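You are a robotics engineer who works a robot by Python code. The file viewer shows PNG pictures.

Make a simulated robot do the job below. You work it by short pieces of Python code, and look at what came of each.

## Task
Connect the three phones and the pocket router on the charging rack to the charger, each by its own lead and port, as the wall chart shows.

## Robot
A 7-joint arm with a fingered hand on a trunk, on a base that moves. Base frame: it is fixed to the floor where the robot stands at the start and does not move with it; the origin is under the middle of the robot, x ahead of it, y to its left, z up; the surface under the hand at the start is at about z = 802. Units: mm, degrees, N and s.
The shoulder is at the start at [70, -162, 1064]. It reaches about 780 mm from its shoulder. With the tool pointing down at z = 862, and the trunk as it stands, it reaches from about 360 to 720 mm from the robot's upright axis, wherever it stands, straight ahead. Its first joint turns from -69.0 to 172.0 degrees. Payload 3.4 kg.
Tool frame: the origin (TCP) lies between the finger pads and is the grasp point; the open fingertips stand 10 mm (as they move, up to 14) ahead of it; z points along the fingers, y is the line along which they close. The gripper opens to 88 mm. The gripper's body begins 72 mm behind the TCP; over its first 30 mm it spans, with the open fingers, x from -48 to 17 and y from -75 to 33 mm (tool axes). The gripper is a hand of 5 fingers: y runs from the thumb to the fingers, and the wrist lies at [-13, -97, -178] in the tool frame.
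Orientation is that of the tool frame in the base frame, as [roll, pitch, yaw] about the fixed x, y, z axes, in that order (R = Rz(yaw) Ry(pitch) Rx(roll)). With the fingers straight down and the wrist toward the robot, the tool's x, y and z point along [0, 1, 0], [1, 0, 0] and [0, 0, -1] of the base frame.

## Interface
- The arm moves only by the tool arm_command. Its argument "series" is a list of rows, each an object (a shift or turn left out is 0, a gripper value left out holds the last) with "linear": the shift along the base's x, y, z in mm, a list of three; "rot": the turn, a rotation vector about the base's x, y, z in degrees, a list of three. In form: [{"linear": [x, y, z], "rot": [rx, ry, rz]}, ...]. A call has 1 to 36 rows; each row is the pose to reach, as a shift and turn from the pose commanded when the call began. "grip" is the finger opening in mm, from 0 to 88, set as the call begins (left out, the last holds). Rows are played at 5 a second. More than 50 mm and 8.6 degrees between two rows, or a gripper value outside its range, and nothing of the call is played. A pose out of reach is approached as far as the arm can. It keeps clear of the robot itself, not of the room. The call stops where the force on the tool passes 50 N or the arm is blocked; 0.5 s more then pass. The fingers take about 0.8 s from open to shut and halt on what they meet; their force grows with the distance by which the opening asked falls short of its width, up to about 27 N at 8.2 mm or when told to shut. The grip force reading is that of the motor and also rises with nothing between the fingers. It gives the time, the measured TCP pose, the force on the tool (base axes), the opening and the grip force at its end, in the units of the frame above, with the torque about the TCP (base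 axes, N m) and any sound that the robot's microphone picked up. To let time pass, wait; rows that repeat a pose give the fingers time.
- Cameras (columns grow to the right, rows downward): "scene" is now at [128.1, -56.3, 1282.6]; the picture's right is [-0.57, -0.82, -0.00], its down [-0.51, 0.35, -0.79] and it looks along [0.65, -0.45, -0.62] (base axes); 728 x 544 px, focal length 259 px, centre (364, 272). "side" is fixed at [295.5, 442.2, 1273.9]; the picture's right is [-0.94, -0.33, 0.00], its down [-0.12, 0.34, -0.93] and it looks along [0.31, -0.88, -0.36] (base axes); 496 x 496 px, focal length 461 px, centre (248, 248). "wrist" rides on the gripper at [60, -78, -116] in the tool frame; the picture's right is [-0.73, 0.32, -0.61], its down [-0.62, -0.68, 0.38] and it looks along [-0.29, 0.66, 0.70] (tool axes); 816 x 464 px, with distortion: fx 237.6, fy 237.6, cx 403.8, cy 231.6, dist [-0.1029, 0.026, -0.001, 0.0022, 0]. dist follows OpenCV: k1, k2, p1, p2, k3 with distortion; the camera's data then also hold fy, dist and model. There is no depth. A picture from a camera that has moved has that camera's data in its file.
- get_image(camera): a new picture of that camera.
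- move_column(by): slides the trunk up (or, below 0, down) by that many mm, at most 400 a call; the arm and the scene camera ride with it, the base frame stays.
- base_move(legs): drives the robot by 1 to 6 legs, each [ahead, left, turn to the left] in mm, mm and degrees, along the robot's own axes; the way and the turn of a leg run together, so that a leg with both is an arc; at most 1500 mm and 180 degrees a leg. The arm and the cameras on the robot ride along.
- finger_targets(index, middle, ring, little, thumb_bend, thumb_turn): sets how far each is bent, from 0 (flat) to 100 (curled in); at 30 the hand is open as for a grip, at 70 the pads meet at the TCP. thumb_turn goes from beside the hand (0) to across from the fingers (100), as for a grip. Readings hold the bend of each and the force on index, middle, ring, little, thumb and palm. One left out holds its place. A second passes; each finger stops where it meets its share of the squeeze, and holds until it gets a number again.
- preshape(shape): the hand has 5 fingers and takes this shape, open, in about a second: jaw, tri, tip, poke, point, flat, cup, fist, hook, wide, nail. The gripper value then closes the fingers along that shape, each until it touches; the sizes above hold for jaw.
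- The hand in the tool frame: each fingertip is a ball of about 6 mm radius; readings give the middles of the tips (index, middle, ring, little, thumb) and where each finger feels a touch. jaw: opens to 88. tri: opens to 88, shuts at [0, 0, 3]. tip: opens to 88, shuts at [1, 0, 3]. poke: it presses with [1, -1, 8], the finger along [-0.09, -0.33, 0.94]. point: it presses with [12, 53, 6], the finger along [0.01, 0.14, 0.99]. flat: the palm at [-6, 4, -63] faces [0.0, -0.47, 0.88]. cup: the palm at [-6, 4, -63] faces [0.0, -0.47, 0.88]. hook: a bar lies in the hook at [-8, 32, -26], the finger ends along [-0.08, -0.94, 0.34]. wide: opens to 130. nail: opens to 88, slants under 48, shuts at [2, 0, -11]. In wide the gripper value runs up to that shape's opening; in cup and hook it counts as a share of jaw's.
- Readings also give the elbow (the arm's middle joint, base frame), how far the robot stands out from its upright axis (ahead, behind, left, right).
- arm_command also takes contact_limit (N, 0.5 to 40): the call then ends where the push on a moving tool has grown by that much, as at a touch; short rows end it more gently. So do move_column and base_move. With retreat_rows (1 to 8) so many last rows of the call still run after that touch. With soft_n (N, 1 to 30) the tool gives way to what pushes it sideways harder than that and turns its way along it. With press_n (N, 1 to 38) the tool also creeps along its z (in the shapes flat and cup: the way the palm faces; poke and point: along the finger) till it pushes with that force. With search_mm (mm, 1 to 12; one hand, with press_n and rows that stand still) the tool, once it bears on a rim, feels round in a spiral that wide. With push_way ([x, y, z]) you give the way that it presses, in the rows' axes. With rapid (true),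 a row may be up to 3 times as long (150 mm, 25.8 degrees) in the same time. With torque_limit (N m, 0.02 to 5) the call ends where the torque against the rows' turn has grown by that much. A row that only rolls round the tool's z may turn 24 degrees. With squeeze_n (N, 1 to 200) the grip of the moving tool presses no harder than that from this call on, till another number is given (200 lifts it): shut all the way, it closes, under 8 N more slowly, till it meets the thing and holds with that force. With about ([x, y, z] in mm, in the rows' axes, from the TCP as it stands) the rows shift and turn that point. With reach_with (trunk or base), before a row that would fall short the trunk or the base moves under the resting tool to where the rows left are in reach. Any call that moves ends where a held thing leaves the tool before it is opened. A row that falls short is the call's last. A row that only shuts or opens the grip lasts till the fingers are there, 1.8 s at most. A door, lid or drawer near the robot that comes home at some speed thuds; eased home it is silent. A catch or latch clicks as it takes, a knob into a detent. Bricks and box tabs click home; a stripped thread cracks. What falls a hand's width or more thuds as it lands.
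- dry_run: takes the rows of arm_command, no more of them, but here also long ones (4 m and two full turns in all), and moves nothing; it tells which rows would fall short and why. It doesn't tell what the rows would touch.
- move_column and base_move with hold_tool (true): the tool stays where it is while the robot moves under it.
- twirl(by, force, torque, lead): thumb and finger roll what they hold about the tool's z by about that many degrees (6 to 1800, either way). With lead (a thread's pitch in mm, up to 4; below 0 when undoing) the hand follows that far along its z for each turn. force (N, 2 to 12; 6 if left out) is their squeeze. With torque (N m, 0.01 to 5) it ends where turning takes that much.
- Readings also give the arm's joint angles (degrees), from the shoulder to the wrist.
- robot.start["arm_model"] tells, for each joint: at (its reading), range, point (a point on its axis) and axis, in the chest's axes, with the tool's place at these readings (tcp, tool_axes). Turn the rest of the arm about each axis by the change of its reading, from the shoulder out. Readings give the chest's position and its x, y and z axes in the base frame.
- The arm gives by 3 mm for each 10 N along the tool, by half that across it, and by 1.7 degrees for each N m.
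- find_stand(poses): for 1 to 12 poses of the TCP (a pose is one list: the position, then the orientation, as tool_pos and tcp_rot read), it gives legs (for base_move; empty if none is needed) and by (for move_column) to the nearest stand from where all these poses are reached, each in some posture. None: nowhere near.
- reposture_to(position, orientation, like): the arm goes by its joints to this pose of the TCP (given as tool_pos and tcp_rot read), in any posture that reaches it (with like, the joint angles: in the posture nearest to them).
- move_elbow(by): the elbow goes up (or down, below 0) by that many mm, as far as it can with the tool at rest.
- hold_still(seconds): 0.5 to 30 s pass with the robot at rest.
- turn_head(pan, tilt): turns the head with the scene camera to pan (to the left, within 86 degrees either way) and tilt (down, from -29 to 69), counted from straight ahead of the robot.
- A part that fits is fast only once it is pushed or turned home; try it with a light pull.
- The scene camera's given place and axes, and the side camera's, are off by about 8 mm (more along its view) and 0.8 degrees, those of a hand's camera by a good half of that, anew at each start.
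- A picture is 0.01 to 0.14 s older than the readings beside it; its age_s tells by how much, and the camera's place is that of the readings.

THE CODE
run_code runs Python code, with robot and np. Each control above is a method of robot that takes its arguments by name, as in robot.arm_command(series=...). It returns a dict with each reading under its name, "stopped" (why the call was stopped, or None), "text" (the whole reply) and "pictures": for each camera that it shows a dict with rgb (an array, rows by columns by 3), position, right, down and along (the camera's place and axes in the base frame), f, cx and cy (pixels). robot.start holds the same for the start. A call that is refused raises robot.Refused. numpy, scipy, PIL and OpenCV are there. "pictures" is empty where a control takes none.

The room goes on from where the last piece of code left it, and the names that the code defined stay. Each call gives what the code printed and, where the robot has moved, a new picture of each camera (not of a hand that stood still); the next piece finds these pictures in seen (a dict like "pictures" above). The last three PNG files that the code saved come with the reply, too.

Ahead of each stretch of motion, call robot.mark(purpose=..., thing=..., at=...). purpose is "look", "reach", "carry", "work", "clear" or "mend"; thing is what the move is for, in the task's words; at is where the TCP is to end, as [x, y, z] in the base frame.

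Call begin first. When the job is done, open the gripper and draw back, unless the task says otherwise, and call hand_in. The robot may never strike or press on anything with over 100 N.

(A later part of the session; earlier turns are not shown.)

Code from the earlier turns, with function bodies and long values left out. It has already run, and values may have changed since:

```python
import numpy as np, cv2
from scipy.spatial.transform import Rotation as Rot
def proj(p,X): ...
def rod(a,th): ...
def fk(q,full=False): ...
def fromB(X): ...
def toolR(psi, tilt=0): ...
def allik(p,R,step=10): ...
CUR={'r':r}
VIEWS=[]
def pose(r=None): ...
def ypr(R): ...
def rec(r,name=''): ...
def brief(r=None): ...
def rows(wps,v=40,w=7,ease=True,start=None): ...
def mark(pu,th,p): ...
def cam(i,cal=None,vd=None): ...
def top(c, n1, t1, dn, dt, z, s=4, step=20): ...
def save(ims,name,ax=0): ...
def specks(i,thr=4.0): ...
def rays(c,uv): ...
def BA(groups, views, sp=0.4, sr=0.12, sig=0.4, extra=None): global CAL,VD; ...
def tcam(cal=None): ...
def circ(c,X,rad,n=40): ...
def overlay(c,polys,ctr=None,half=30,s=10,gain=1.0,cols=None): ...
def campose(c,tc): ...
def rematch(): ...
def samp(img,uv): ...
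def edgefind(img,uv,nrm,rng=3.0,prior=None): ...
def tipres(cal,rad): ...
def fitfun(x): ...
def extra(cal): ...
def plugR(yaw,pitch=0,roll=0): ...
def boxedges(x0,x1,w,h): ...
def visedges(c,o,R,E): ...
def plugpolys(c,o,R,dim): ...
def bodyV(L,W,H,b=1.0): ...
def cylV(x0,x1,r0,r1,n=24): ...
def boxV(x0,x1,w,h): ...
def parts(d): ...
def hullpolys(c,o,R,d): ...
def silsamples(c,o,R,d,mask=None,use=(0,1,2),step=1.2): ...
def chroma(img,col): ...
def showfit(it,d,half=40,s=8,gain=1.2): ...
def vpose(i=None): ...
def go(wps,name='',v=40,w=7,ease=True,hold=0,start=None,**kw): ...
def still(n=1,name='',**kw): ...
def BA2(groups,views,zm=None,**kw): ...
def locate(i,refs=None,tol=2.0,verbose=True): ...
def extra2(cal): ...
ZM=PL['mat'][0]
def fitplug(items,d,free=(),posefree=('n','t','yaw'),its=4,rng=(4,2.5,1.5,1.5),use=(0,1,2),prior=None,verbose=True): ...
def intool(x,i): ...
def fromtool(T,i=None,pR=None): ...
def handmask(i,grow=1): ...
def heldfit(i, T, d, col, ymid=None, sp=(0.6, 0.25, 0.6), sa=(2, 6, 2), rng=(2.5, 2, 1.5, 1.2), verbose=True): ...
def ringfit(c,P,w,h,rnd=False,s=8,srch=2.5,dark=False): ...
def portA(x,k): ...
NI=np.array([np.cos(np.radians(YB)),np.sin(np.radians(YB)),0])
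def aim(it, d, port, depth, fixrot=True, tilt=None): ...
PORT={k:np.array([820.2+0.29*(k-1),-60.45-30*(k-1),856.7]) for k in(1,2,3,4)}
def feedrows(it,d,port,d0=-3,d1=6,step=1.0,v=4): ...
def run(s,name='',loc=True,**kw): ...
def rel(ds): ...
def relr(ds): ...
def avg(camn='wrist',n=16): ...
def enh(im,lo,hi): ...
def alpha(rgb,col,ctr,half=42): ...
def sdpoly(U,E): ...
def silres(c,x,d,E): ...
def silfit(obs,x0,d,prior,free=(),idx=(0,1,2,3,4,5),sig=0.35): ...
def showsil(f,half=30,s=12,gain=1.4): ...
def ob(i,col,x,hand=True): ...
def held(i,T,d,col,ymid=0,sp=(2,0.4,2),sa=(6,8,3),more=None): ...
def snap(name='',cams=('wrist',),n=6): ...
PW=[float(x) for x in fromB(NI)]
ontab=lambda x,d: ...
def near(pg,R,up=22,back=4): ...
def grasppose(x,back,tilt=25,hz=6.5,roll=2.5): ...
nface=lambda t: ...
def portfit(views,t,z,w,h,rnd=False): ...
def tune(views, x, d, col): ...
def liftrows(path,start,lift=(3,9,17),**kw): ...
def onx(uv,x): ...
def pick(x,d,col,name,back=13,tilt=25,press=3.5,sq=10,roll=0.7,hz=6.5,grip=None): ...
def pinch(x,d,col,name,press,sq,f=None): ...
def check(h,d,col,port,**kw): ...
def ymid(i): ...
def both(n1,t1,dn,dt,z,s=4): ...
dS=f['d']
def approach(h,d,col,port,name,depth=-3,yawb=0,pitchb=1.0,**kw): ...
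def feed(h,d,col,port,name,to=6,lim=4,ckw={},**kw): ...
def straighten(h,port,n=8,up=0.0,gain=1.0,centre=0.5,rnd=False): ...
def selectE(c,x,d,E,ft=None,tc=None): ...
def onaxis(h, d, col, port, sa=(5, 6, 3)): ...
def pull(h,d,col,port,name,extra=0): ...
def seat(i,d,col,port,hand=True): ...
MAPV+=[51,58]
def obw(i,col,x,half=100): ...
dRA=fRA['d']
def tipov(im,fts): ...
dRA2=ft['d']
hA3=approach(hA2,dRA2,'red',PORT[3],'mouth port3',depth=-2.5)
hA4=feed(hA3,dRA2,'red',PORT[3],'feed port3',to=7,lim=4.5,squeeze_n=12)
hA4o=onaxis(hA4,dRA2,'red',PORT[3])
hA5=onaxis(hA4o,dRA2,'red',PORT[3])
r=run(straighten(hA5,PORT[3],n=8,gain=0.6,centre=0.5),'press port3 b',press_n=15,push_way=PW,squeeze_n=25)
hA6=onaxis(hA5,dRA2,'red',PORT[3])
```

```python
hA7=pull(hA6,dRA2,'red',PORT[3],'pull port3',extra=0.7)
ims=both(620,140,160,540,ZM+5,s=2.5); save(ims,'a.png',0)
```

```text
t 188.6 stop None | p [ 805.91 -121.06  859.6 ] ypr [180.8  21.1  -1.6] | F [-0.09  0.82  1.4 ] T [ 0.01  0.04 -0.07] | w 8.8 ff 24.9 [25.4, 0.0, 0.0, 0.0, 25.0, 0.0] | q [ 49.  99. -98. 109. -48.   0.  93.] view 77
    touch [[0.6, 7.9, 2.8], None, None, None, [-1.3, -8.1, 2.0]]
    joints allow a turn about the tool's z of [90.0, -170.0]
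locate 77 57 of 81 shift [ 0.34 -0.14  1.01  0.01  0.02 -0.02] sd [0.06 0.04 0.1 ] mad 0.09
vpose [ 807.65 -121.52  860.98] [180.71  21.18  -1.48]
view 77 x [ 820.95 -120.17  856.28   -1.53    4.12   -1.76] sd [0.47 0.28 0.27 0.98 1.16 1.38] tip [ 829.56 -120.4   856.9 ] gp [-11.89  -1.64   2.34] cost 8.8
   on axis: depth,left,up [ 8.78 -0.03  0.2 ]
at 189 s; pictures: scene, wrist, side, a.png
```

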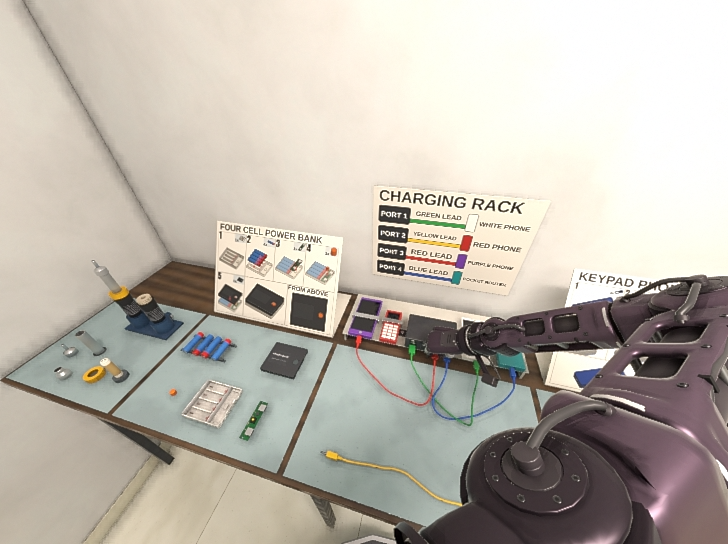

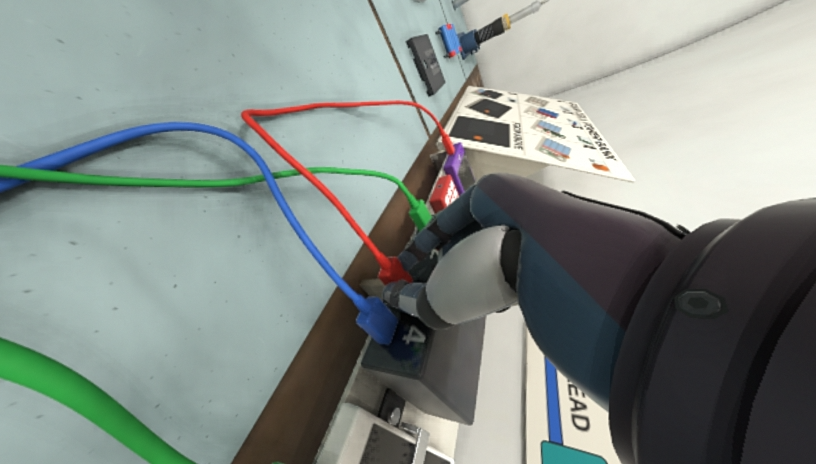

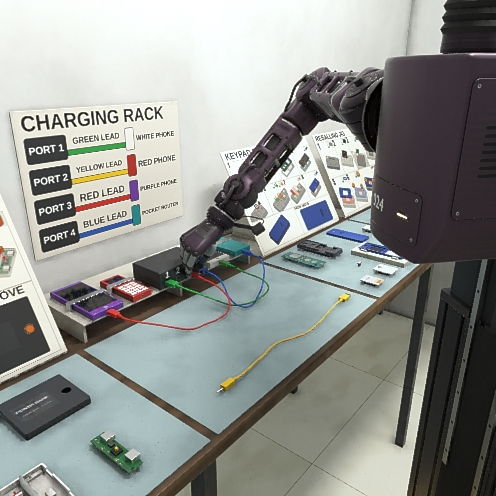

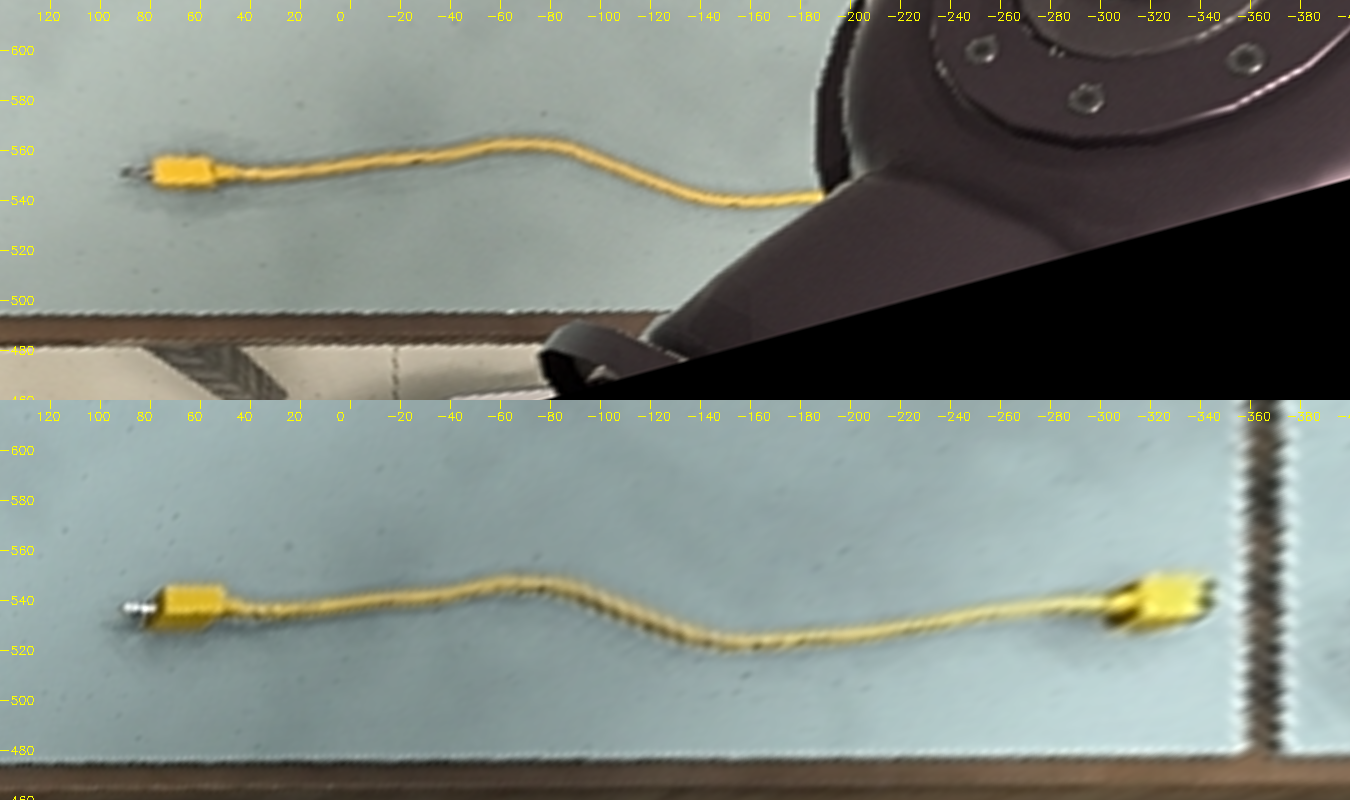

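```python
r=run(rel([-NI*1.3+[0,0.3,0.3],-NI*2.6+[0,0.5,0.6],-NI*2.6+[0,0.5,0.6]]),'pull port3 b'); hA8=onaxis(hA7,dRA2,'red',PORT[3])
X=np.array([541.5,-318,808.])
ok=[]
for j in range(len(VIEWS)):
    try:
        c=cam(j); u=proj(c,[X])[0]; zc=(X-c['position'])@c['along']
        if zc>0 and 20<u[0]<796 and 20<u[1]<444 and zc/np.linalg.norm(X-c['position'])>0.4: ok.append(j); print(j,u.round(),round(np.linalg.norm(X-c['position'])))
    except Exception as e: pass
```

```text
t 189.5 stop None | p [ 806.42 -122.47  859.4 ] ypr [181.1  21.3  -1.4] | F [ 3.44 -3.01  0.8 ] T [ 0.   -0.03 -0.11] | w 8.5 ff 24.4 [22.5, 0.1, 0.0, 0.1, 25.4, 0.0] | q [ 47.  99. -96. 110. -48.  -1.  93.] view 78
    touch [[0.8, 7.9, 2.5], None, None, None, [-2.2, -7.8, 2.2]]
    joints allow a turn about the tool's z of [80.0, -170.0]
locate 78 57 of 79 shift [-0.52  0.86  0.6   0.06  0.02  0.08] sd [0.06 0.05 0.11] mad 0.0975
vpose [ 806.13 -121.51  860.63] [180.78  21.38  -1.43]
view 78 x [ 820.23 -120.31  856.35    0.59    4.08   -3.63] sd [0.46 0.28 0.27 0.9  1.12 1.42] tip [ 828.85 -120.22  856.97] gp [-12.76  -1.09   1.96] cost 6.3
   on axis: depth,left,up [8.07 0.15 0.27]
0 [407. 399.] 542
at 190 s; pictures: scene, wrist, side
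```

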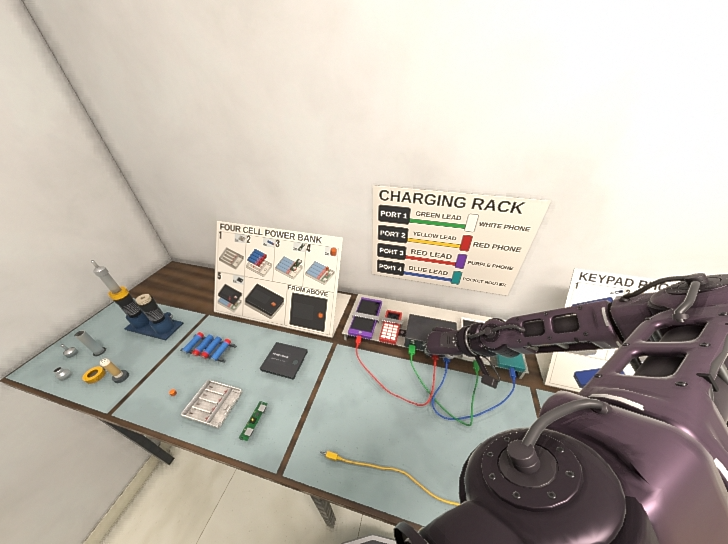

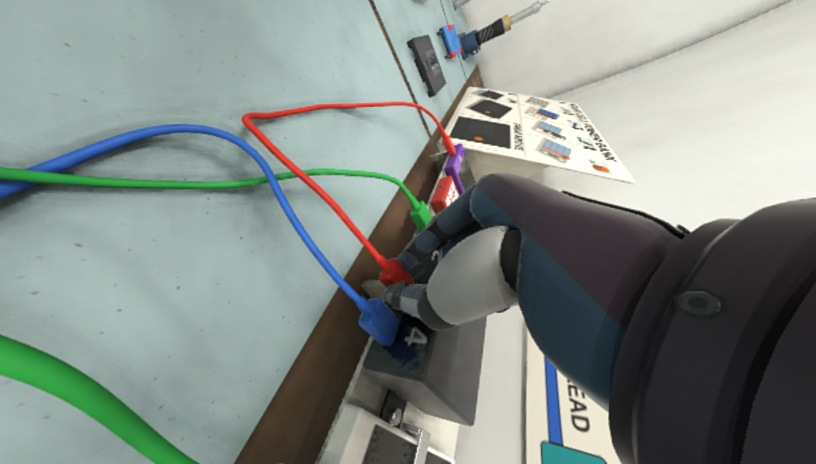

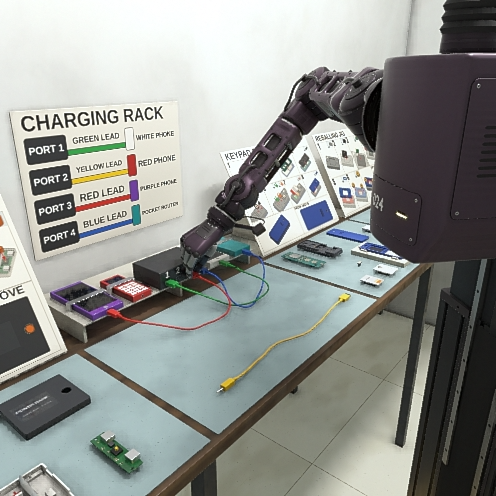

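```python
x0=np.array([544,72,ZM+5,88,0,0])
fYB=silfit([obw(j,'yellow',x0,half=50) for j in (68,69,70,71)],x0,dS,ontab,free=('L','W','H','r0','r1'),idx=(0,1,2,3))
print(fYB['x'],{k:round(float(fYB['d'][k]),2) for k in('L','W','H','r0','r1')},fYB['cost'])
save(showsil(fYB,45,5),'a.png',1)
xY=np.array([541.5,-330,ZM+4.3,-88,0,0])
p0,R0=pose()
for tilt in (22,25):
    pg,Rg=grasppose(xY,13,tilt,roll=0.7)
    path=[(p0+[-25,0,36],R0),(np.array([700,-190,915.]),toolR(170,-22)),(np.array([600,-290,900.]),toolR(135,-22)),(near(pg,Rg,up=35,back=0),Rg),(pg,Rg)]
    s=liftrows(path,(p0,R0),lift=(4,11,18),v=35,w=7)
    d=robot.dry_run(series=s); print(tilt,len(s),d['text'][:900])
print(CUR['r']['text'])
```

```text
[541.7   77.25 808.96  90.51   0.     0.  ] {'L': 23.15, 'W': 10.26, 'H': 10.08, 'r0': 2.48, 'r1': 3.62} 54.90816046051478
22 22 would fall short: row 11, 12, 13, 14, 15, 16, 17, 18, 19, 20, 21, 22 (row 11: joint 4 at its end (1 is at the shoulder); short by 20.0 mm and 4.0 degrees; the last pose is in reach with the trunk moved by 100.0 mm; with reach_with the robot looks for a place from which the rows are in reach)
fingertips at the last pose, as now bent (base frame): [[409.0, -484.0, 812.0], [399.0, -468.0, 863.0], [394.0, -478.0, 874.0], [391.0, -485.0, 881.0], [387.0, -479.0, 814.0]]
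25 22 would fall short: row 11, 12, 13, 14, 15, 16, 17, 18, 19, 20, 21, 22 (row 11: joint 4 at its end (1 is at the shoulder); short by 20.0 mm and 4.0 degrees; the last pose is in reach with the trunk moved by 100.0 mm; with reach_with the robot looks for a place from which the rows are in reach)
fingertips at the last pose, as now bent (base frame): [[409.0, -484.0, 812.0], [400.0, -466.0, 862.0], [395.0, -475.0, 874.0], [392.0, -481.0, 881.0], [387.0, -479.0, 814.0]]
time: 189.5
tool_pos: [715.9, -390.9, 859.4]
tcp_rot: [178.6, 21.3, 161.1]
ft_force: [2.2, -4.0, 0.8]
torque: [-0.01, -0.03, -0.11]
gripper_width: 8.5
finger_force: 24.4
shape: tip
bend: [65.0, 100.0, 100.0, 100.0, 65.0, 100.0]
finger forces: [22.5, 0.1, 0.0, 0.1, 25.4, 0.0]
fingertips: [[1.2, 10.6, 3.4], [-6.4, -1.5, -48.7], [-22.0, -3.8, -55.1], [-30.7, -5.5, -58.9], [-1.8, -10.7, 1.7]]
touch: [[0.8, 7.9, 2.5], -, -, -, [-2.2, -7.8, 2.2]]
joint angles: [46.8, 98.7, -95.5, 110.0, -48.4, -0.6, 93.2]
elbow: [493.1, -574.5, 1225.7]
joints allow a turn about the tool's z of: [80.0, -170.0]
trunk travel left (down, up): [-701.0, 239.0]
robot x, y, heading: [209.5, -191.1, 29.8]
stands out: [366.0, 261.0, 261.0, 541.0]
chest position: [211.1, -195.1, 1213.2]
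chest axes: [[0.8665, 0.4992, 0.0002], [-0.4992, 0.8665, 0.0033], [0.0015, -0.003, 1.0]]
head pan, tilt: [-34.6, 37.9]
at 190 s; pictures: scene, wrist, side, a.png
```

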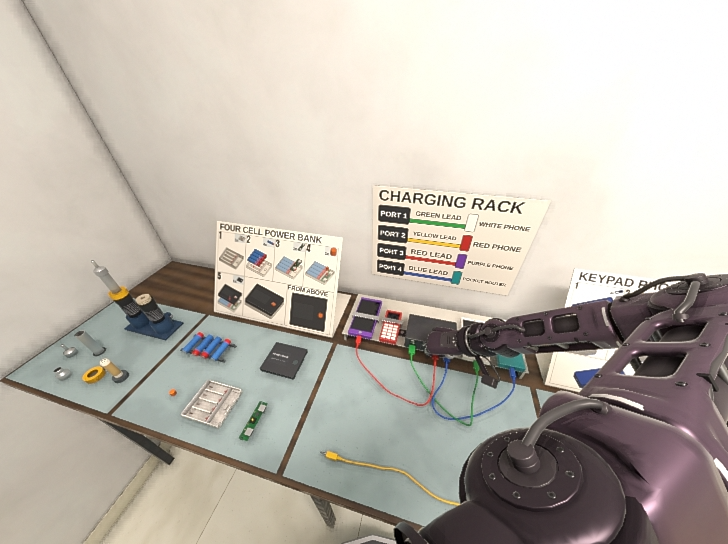

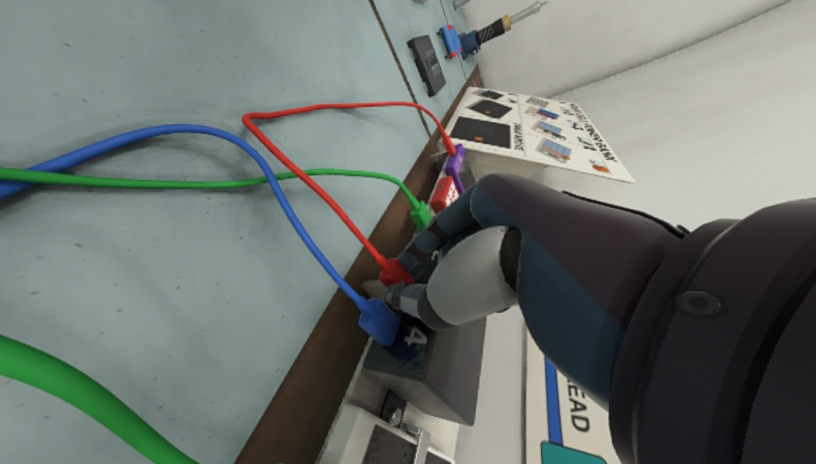

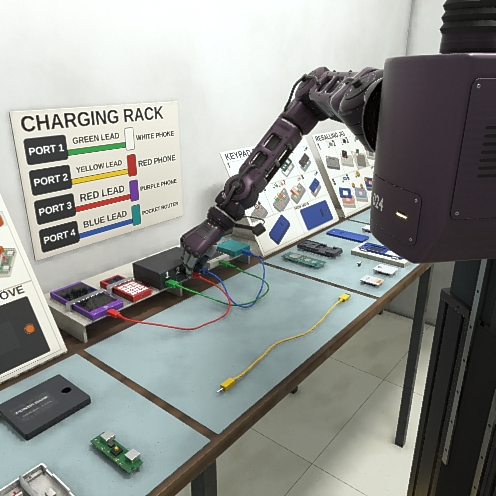

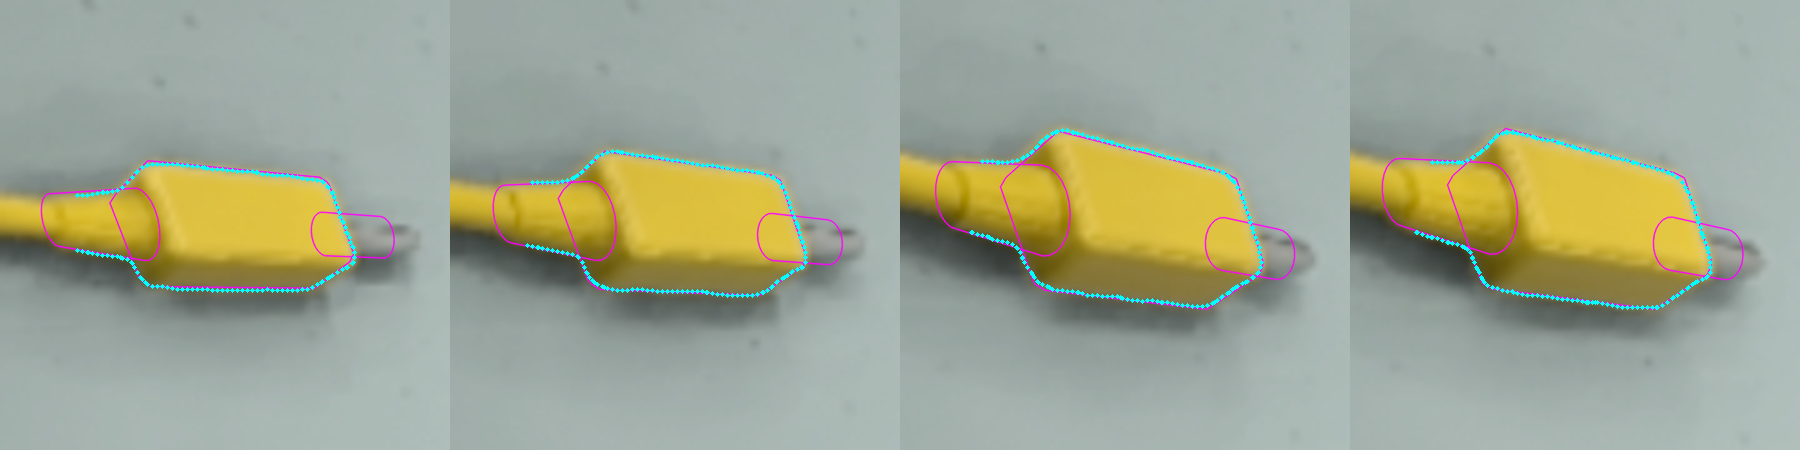

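```python
def pl(p,R):
    Rb=np.array([fromB(R[:,k]) for k in range(3)]).T
    return [float(v) for v in fromB(p)]+[float(v) for v in Rot.from_matrix(Rb).as_euler('xyz',degrees=True)]
print(pl(*pose()),CUR['r']['tcp_rot'])
pgY,RgY=grasppose(xY,13,22,roll=0.7); pgB,RgB=grasppose(fYB['x'],13,22,roll=0.7)
P={'YA':pl(pgY,RgY),'YAup':pl(pgY+[0,0,45],RgY),'p2':pl(PORT[2]+[-12,0,5],toolR(180.5,-22)),'YB':pl(pgB,RgB),'YBup':pl(pgB+[0,0,45],RgB),'ph':pl(PORT['redph']+[-12,0,5],toolR(180.5,-22))}
for k,v in P.items():
    print(k,robot.find_stand(poses=[v])['text'][:200])
print(robot.find_stand(poses=list(P.values()))['text'][:300])
print(robot.find_stand(poses=[P['YA'],P['YAup'],P['p2']])['text'][:300])
print(robot.start['arm_model'])
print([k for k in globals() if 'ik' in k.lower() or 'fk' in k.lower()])
```

```text
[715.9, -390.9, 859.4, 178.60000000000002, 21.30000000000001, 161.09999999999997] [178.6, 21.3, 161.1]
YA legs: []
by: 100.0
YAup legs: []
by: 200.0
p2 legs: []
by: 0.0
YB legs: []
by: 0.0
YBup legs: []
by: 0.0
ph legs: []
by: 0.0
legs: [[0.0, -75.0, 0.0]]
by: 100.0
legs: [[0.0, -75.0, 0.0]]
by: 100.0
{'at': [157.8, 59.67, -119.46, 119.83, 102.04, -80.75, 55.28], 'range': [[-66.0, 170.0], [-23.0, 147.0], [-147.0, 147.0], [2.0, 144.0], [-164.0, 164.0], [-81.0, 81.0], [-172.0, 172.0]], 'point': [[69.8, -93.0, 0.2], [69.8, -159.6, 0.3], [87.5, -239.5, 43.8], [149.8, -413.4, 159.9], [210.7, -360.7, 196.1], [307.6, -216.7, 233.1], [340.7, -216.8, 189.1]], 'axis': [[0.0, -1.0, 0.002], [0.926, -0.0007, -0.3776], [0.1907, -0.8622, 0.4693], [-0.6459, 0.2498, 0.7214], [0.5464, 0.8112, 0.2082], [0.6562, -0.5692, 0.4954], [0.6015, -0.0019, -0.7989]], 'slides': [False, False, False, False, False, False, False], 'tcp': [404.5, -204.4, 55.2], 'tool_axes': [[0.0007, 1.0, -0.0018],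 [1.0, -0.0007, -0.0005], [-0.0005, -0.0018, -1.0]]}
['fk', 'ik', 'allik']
at 190 s; pictures: scene, wrist, side
```

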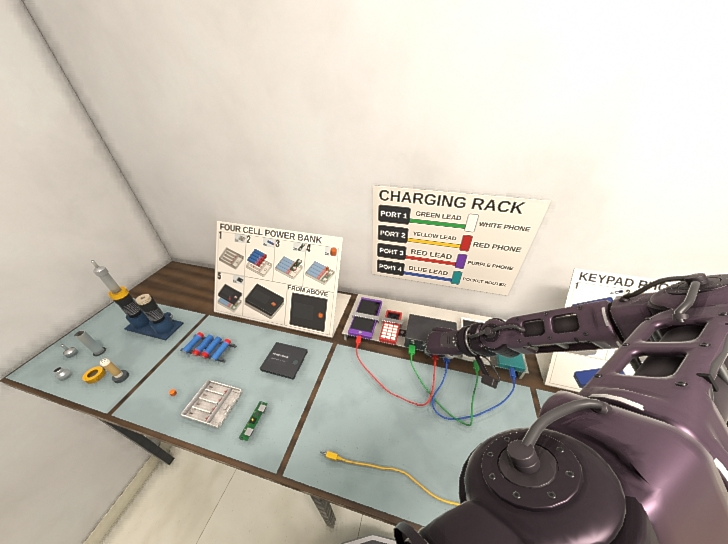

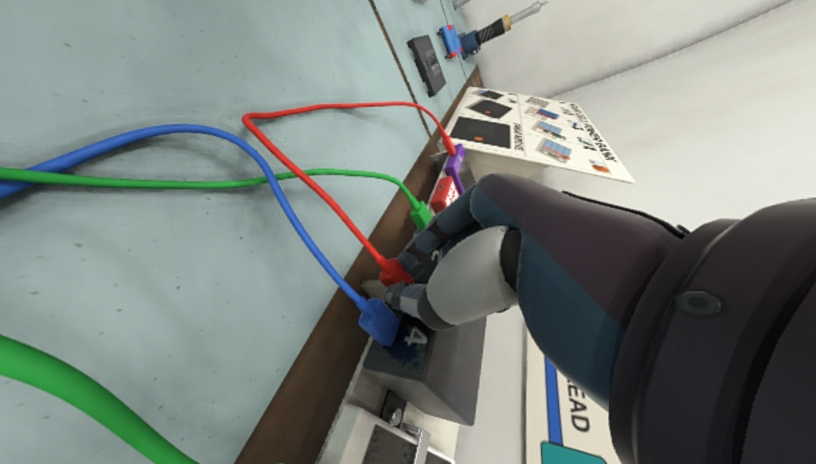

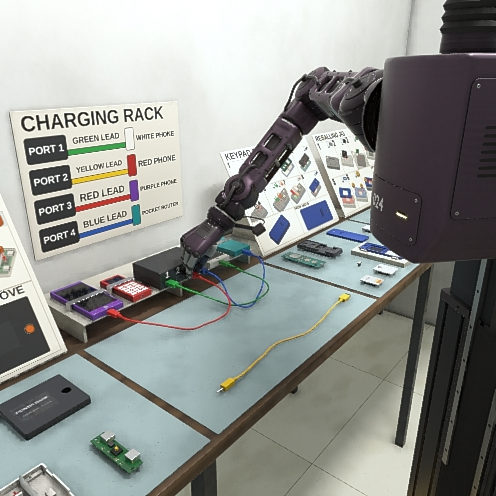

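```python
r=CUR['r']; CP=np.array(r['chest position']); CA=np.array(r['chest axes']).T
def tochest(p,R,dz=0,dB=(0,0),dh=0):
    Rb=np.array([fromB(R[:,k]) for k in range(3)]).T
    A=rod(np.array([0,0,1.]),np.radians(dh))@CA; c=CP+fromB([dB[0],dB[1],dz])
    return A.T@(fromB(p)-c),A.T@Rb
pc,Rc=tochest(*pose()); print(pc,fk(r['joint angles'])[0])
PS={'YA':(pgY,RgY),'YA20':(pgY+[0,0,20],RgY),'YA45':(pgY+[0,0,45],RgY),'p2':(PORT[2]+[-12,0,5],toolR(180.5,-22)),'YB':(pgB,RgB),'YBup':(pgB+[0,0,30],RgB),'ph':(PORT['redph']+[-12,0,5],toolR(180.5,-22))}
for dz in (0,40,60,80,100,120,140,160):
    o=[]
    for k,(p,R) in PS.items():
        a=allik(*tochest(p,R,dz),step=10)
        if a: m,q,e=max(a,key=lambda z:z[0]); o.append(f'{k}:{m:.0f}(q4 {q[3]:.0f})')
        else: o.append(k+':--')
    print(dz,' '.join(o))
```

```text
[ 339.6  -422.82 -352.46] [ 338.08 -419.94 -352.46]
0 YA:-4(q4 140) YA20:-10(q4 144) YA45:-- p2:33(q4 111) YB:29(q4 115) YBup:24(q4 120) ph:35(q4 109)
40 YA:2(q4 131) YA20:0(q4 136) YA45:-6(q4 141) p2:35(q4 106) YB:36(q4 108) YBup:30(q4 114) ph:41(q4 103)
60 YA:4(q4 127) YA20:2(q4 131) YA45:-1(q4 137) p2:42(q4 102) YB:40(q4 104) YBup:34(q4 110) ph:44(q4 100)
80 YA:7(q4 122) YA20:4(q4 127) YA45:1(q4 132) p2:45(q4 99) YB:44(q4 100) YBup:38(q4 106) ph:48(q4 96)
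100 YA:6(q4 117) YA20:7(q4 122) YA45:4(q4 128) p2:49(q4 95) YB:48(q4 96) YBup:42(q4 102) ph:51(q4 93)
120 YA:9(q4 113) YA20:6(q4 117) YA45:6(q4 123) p2:53(q4 91) YB:46(q4 91) YBup:46(q4 98) ph:56(q4 88)
140 YA:10(q4 107) YA20:9(q4 113) YA45:6(q4 119) p2:58(q4 86) YB:44(q4 86) YBup:47(q4 93) ph:60(q4 84)
160 YA:13(q4 102) YA20:10(q4 107) YA45:8(q4 114) p2:63(q4 81) YB:48(q4 80) YBup:45(q4 88) ph:65(q4 79)
at 190 s; pictures: none, as the robot has not moved
```

```python
for dz in (100,150):
    a=allik(*tochest(pgY,RgY,dz),step=10); a.sort(key=lambda z:-z[0])
    for m,q,e in a[:6]: print(dz,round(m),q.round(),(CP+CA@e+[0,0,dz]).round())
p0,R0=pose()
def trial(dz,wps,v=45,w=8.5):
    path=[(p0+[0,0,20],R0)]+[(np.array(p,float)-[0,0,dz],R) for p,R in wps]
    s=rows(path,v=v,w=w,ease=False)
    if len(s)>36: s=[s[int(round(k))] for k in np.linspace(0,len(s)-1,36)]
    d=robot.dry_run(series=s); return len(s),d['text'].split('\nfingertips')[0]
R2=toolR(180.5,-22)
for dz in (100,130,160):
    w1=[((690,-230,930),toolR(170,-22)),((600,-305,885),toolR(135,-22)),(pgY+[0,0,30],RgY),(pgY,RgY)]
    w2=[(pgY+[0,0,17],RgY),((600,-270,865),toolR(125,-22)),((700,-160,900),toolR(170,-22)),(PORT[2]+[-40,0,30],R2),(PORT[2]+[-12,0,5],R2)]
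    print(dz,trial(dz,w1)); print('  ',trial(dz,w1+w2))
```

```text
100 6 [-60. -10.  24. 117. -32. -37.  45.] [ 111. -387. 1137.]
100 6 [ -60.  -10.   24.  117.  148.   37. -135.] [ 111. -387. 1137.]
100 6 [-56. -17.  32. 117. -25. -33.  31.] [ 109. -349. 1126.]
100 6 [ -56.  -17.   32.  117.  155.   33. -149.] [ 109. -349. 1126.]
100 4 [-61.  43. -22. 117. 143.  77. -73.] [ 289. -571. 1178.]
100 4 [-61.  43. -22. 117. -37. -77. 107.] [ 289. -571. 1178.]
150 11 [-55.  -7.  22. 105. -42. -34.  57.] [ 133. -393. 1163.]
150 11 [ -55.   -7.   22.  105.  138.   34. -123.] [ 133. -393. 1163.]
150 11 [-55.  36. -21. 105. -40. -69. 105.] [ 269. -545. 1193.]
150 11 [-55.  36. -21. 105. 140.  69. -75.] [ 269. -545. 1193.]
150 9 [-52. -14.  29. 105. -36. -28.  44.] [ 129. -358. 1154.]
150 9 [ -52.  -14.   29.  105.  144.   28. -136.] [ 129. -358. 1154.]
100 (18, 'would fall short: row 15, 16 (row 15: joint 1, 6 at its end (1 is at the shoulder); short by 11.0 mm and 7.0 degrees; another posture of the arm reaches the last pose; with reach_with the robot looks for a place from which the rows are in reach)')
   (34, 'would fall short: row 15, 16 (row 15: joint 1, 6 at its end (1 is at the shoulder); short by 11.0 mm and 7.0 degrees; another posture of the arm reaches the last pose; with reach_with the robot looks for a place from which the rows are in reach)')
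130 (18, 'every row is in reach')
   (34, 'every row is in reach')
160 (19, 'every row is in reach')
   (34, 'every row is in reach')
at 190 s; pictures: scene, wrist, side
```

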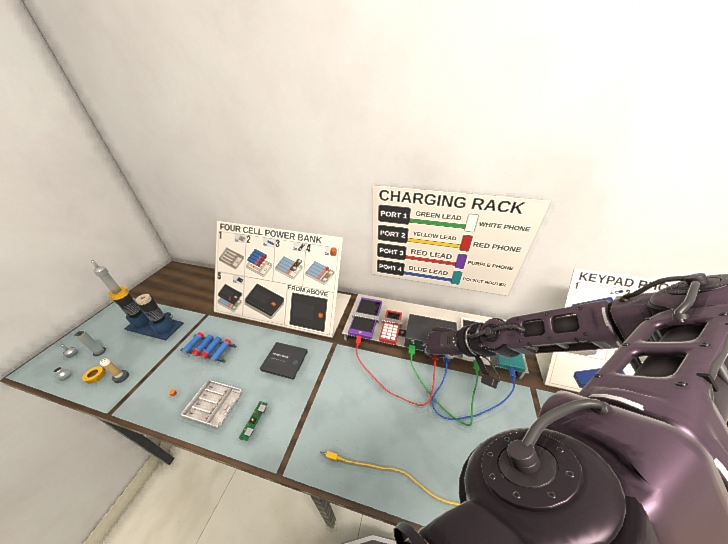

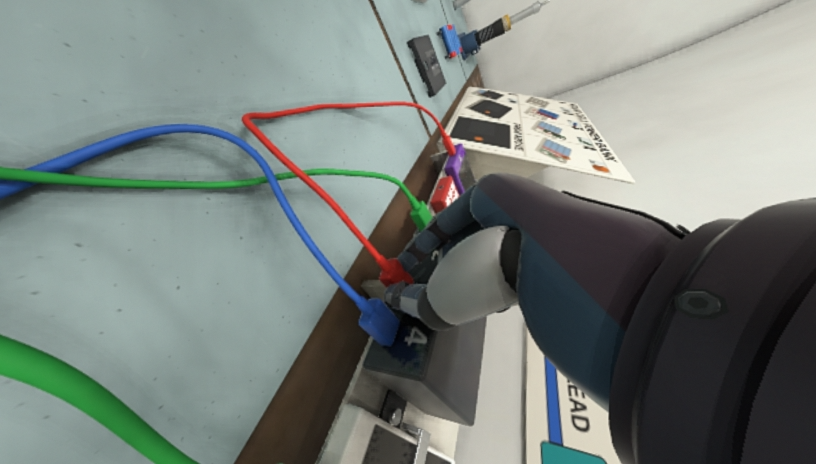

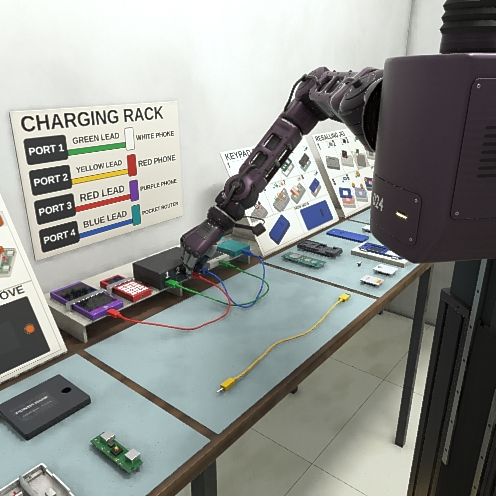

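```python
p0,R0=pose()
mark('clear','red lead: big plug in port 3',p0+[-4,0,22])
r=run(rel([[0,0.3,0],[0,0.5,0],[0,0.5,4],[-1,0.5,11],[-4,0.5,22]]),'release port3',grip=19)
print(r['fingertips']); fs3=seat(len(VIEWS)-1,dRA2,'red',PORT[3])
mark('reach','yellow lead: big plug',pgY)
r=rec(robot.move_column(by=150),'column'); brief(r)
p0,R0=pose()
path=[(np.array([700,-225,965.]),toolR(170,-22)),(np.array([605,-300,900.]),toolR(135,-22)),(pgY+[0,0,38],RgY)]
s=rows(path,v=42,w=7.5); d=robot.dry_run(series=s); print(len(s),d['text'][:400])
```

```text
t 192.5 stop None | p [ 798.41 -120.92  882.7 ] ypr [181.   21.2  -1.7] | F [-1.16 -0.32 -0.7 ] T [-0.01  0.03  0.03] | w 19.1 ff 0.0 [0.1, 0.0, 0.1, 0.0, 0.0, 0.0] | q [ 35. 102. -84. 114. -47.  -1.  94.] view 79
    joints allow a turn about the tool's z of [80.0, -100.0]
locate 79 51 of 70 shift [ 0.18  0.97  0.74  0.07  0.   -0.02] sd [0.08 0.08 0.1 ] mad 0.0925
vpose [ 799.97 -120.17  883.55] [180.93  21.34  -1.71]
[[1.0, 15.1, 4.7], [-6.9, -2.6, -44.0], [-20.6, -4.5, -51.1], [-30.7, -6.2, -54.3], [-0.8, -16.7, 3.2]]
seat [ 819.36 -120.37  856.82   -1.13    2.53   -3.09] gap 1.4153798983317056 cost 4.8
t 194.8 stop None | p [ 799.87 -122.3  1031.7 ] ypr [181.   21.2  -1.7] | F [ 0.56 -0.65 -0.4 ] T [-0.   -0.05  0.01] | w 17.7 ff 0.1 [0.0, 0.0, 0.0, 0.0, 0.0, 0.0] | q [ 35. 102. -83. 114. -65.  -1. 112.] view 79
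17 every row is in reach
fingertips at the last pose, as now bent (base frame): [[414.0, -487.0, 849.0], [400.0, -472.0, 892.0], [394.0, -481.0, 904.0], [391.0, -486.0, 912.0], [385.0, -477.0, 850.0]]
at 195 s; pictures: scene, wrist, side
```

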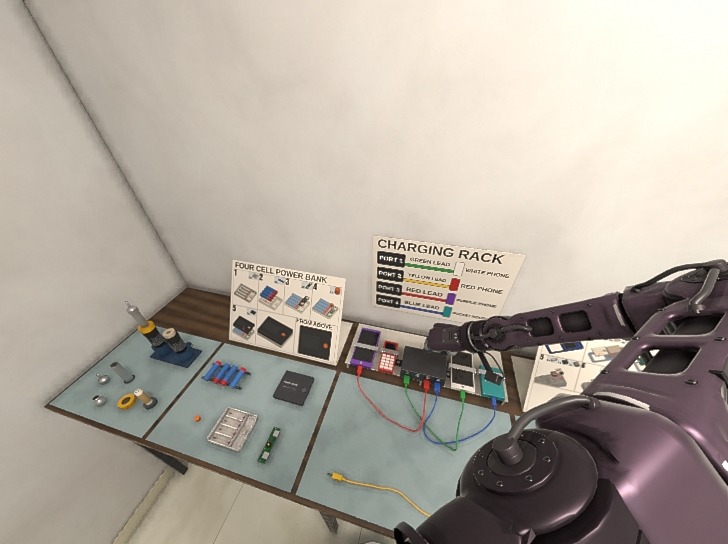

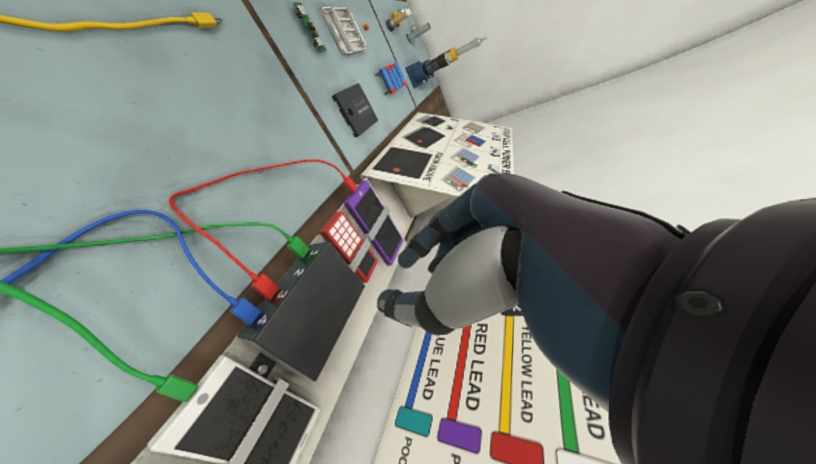

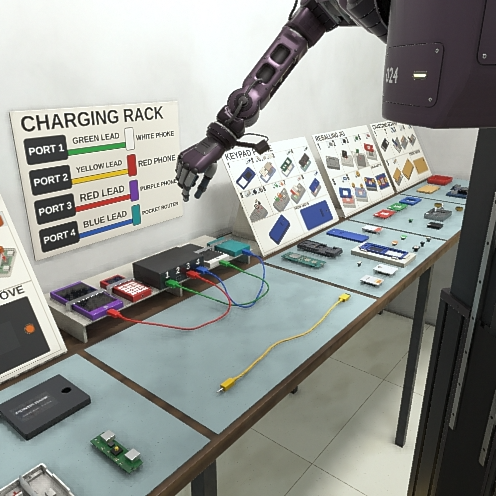

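```python
r=run(s,'pre yellow A',grip=25); i=len(VIEWS)-1; print(r['fingertips'])
save([top(cam(i),600,-260,110,110,ZM+8,s=6)],'a.png')
```

```text
t 199.2 stop None | p [ 541.75 -313.94  852.8 ] ypr [92.1 21.9 -0.6] | F [-0.72 -0.37  0.4 ] T [-0.02  0.02  0.  ] | w 22.7 ff 0.1 [0.0, 0.1, 0.0, 0.0, 0.0, 0.1] | q [-54.  48. -32. 114. -35. -81. 113.] view 80
    joints allow a turn about the tool's z of [40.0, -110.0]
locate: too few
vpose [ 542.14 -312.73  852.47] [91.98 21.75 -0.59]
[[-0.2, 17.3, 3.9], [-7.1, -3.7, -40.2], [-21.0, -6.2, -47.4], [-29.1, -7.4, -52.5], [0.6, -19.5, 2.8]]
at 199 s; pictures: scene, wrist, side, a.png
```

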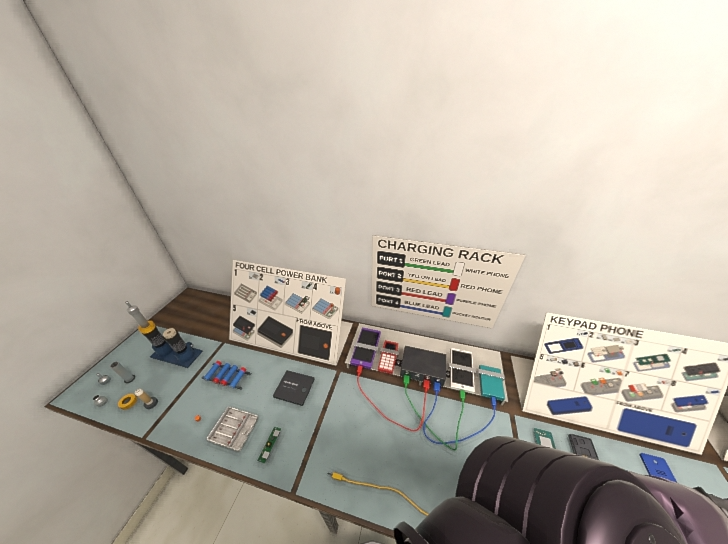

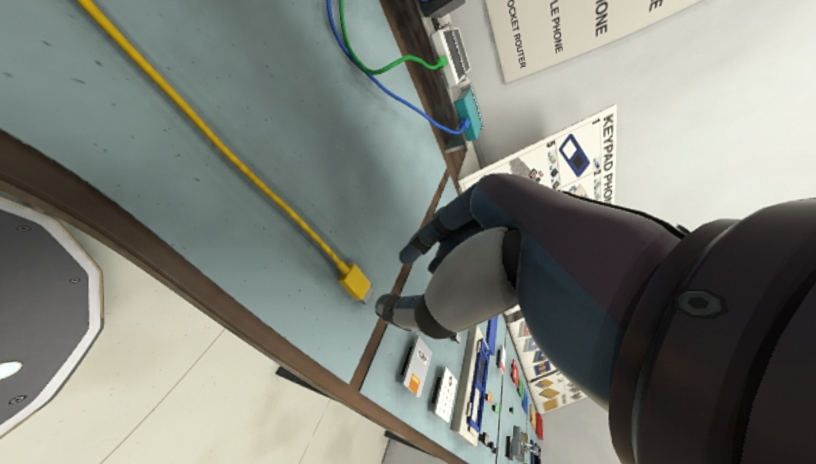

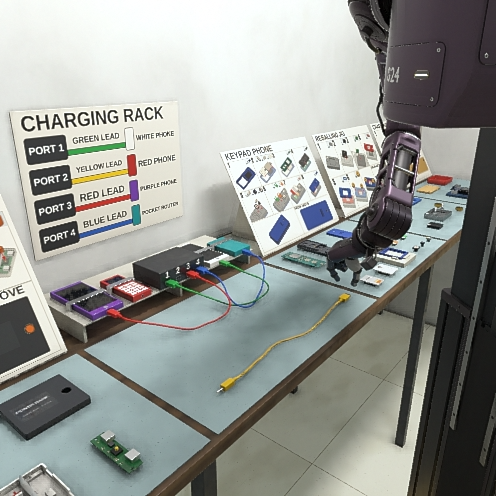

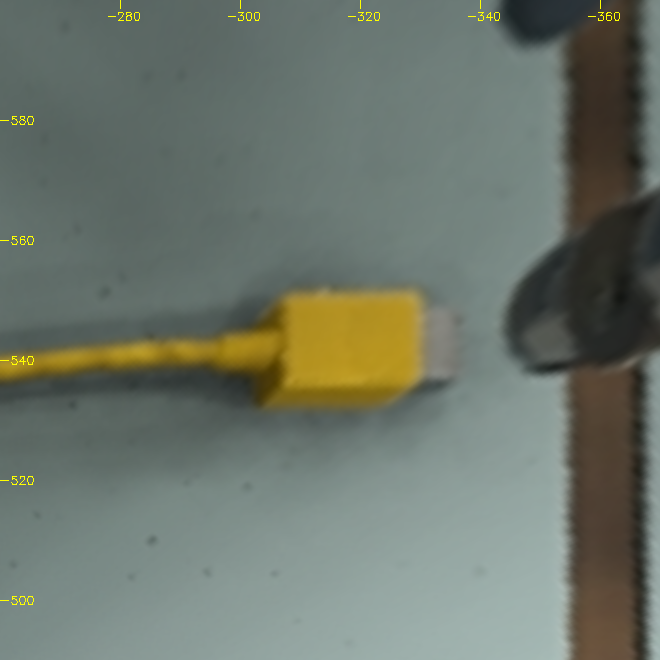

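```python
x0=np.array([543,-330,ZM+4.2,-90,0,0]); i=80
fY=silfit([ob(i,'yellow',x0)],x0,dRA,ontab,idx=(0,1,2,3)); print(fY['x'],fY['cost'])
fY2=silfit([ob(i,'yellow',x0)],x0,dRA,ontab,free=('L','W','H','r0','r1'),idx=(0,1,2,3)); print(fY2['x'],fY2['cost'],{k:round(float(fY2['d'][k]),2) for k in('L','W','H','r0','r1')})
save(showsil(fY2,35,12),'a.png',1)
pg,Rg=grasppose(fY2['x'],14.5,22,roll=0.7); print(pg,ypr(Rg))
s=rows([(pg+[0,0,15],Rg),(pg+[0,0,-3],Rg)],v=6,w=3,ease=False,start=vpose()); print(robot.dry_run(series=s)['text'][:300])
print(MAPV)
```

```text
[ 544.   -330.27  808.07  -89.83    0.      0.  ] 5.764067903139399
[ 544.   -330.42  808.07  -89.82    0.      0.  ] 3.0718166247333865 {'L': 23.4, 'W': 15.4, 'H': 8.32, 'r0': 2.16, 'r1': 3.73}
[ 543.91 -314.65  813.56] [89.9  22.   -0.75]
every row is in reach
fingertips at the last pose, as now bent (base frame): [[418.0, -491.0, 807.0], [401.0, -474.0, 850.0], [395.0, -483.0, 862.0], [392.0, -488.0, 870.0], [383.0, -478.0, 808.0]]
[2, 3, 4, 5, 8, 14, 17, 21, 26, 31, 35, 38, 48, 51, 58]
at 199 s; pictures: scene, wrist, side, a.png
```

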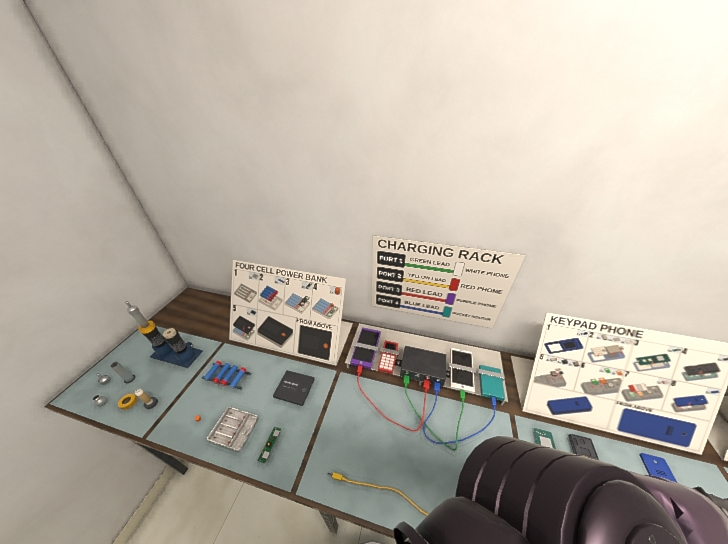

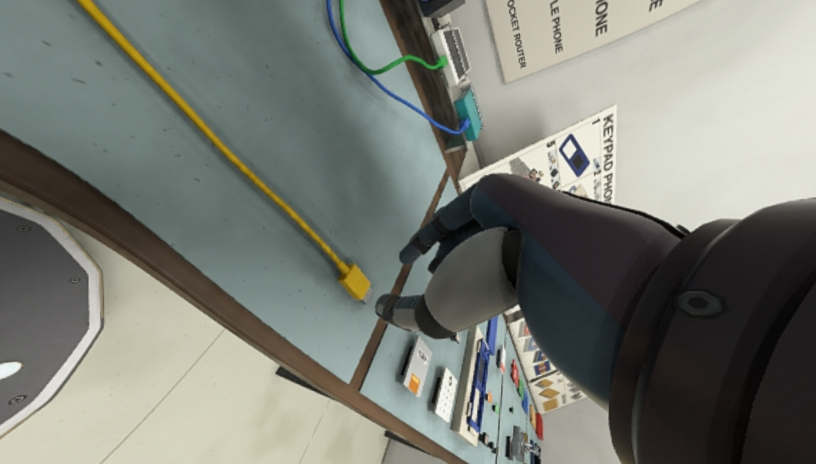

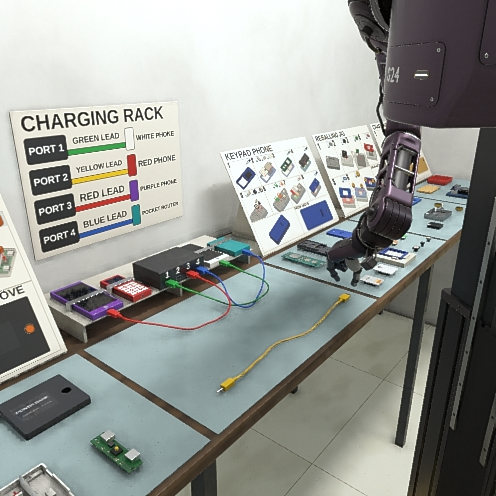

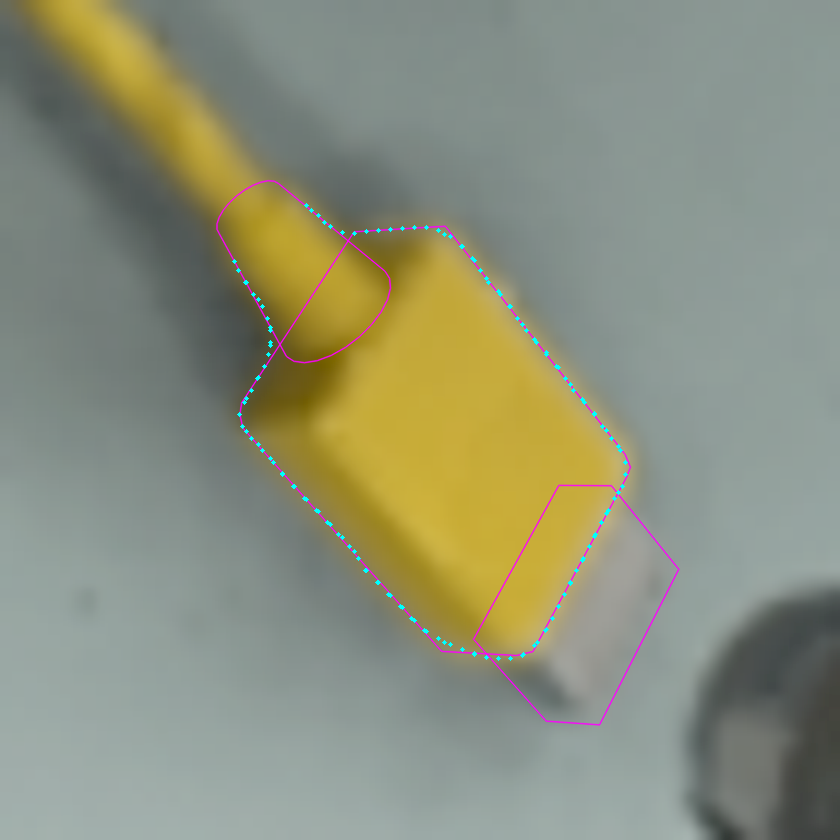

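```python
MAPV.append(80); dYA=fY2['d']
hY=pick(fY2['x'],dYA,'yellow','yellow A',back=14,tilt=22,sq=10)
```

```text
t 202.3 stop stopped in row 11: the force on the tool changed by as much as was asked; the commanded pose now lies on the row's line, as far along as the tool got | p [ 541.74 -315.97  812.4 ] ypr [89.9 22.  -0.7] | F [-0.09 -0.35  1.8 ] T [-0.01  0.02 -0.04] | w 24.0 ff 0.1 [0.5, 0.0, 0.0, 0.0, 1.1, 0.0] | q [-52.  39. -26. 104. -37. -73. 109.] view 81
    touch [[1.5, 19.6, 9.9], None, None, None, [2.1, -22.5, 9.4]]
    joints allow a turn about the tool's z of [50.0, -110.0]
    stopped in row 11 the force on the tool changed by as much as was asked; the commanded pose now lies on the row's line, as far along as the tool got
locate 81 28 of 50 shift [ 1.14  0.32 -0.08  0.09  0.01  0.03] sd [0.05 0.03 0.1 ] mad 0.1275
vpose [ 543.4  -315.06  812.81] [89.87 22.05 -0.71]
[[-0.2, 17.3, 3.9], [-7.1, -3.7, -40.2], [-21.0, -6.2, -47.4], [-29.1, -7.4, -52.5], [-0.3, -18.4, 1.8]]
plug [ 544.1  -330.15  808.09  -89.72    0.      0.  ] gp [-13.82  -0.59   1.57]
t 203.2 stop None | p [ 542.   -316.09  812.5 ] ypr [89.8 22.  -0.8] | F [-0.06 -0.13  2.5 ] T [ 0.02 -0.05  0.03] | w 12.2 ff 8.6 [4.5, 0.1, 0.1, 0.0, 4.7, 0.1] | q [-52.  39. -26. 104. -37. -73. 109.] view 82
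    touch [[0.8, 8.9, 5.5], None, None, None, [1.5, -11.7, 5.8]]
    joints allow a turn about the tool's z of [50.0, -110.0]
locate 82 29 of 43 shift [ 1.25  0.37  0.14  0.04 -0.02  0.02] sd [0.05 0.02 0.09] mad 0.115
vpose [ 543.78 -315.13  813.13] [89.83 22.1  -0.83]
view 82 x [ 542.92 -330.    808.3   -88.24   -0.88    1.77] sd [0.41 0.41 0.44 0.99 1.04 1.55] tip [ 543.18 -338.63  808.17] gp [-13.58   1.37   1.43] cost 6.4
[[0.0, 10.7, 3.3], [-7.1, -3.7, -40.2], [-21.0, -6.2, -47.4], [-29.1, -7.4, -52.5], [0.0, -13.9, 2.4]]
at 203 s; pictures: scene, wrist, side, a.png
```

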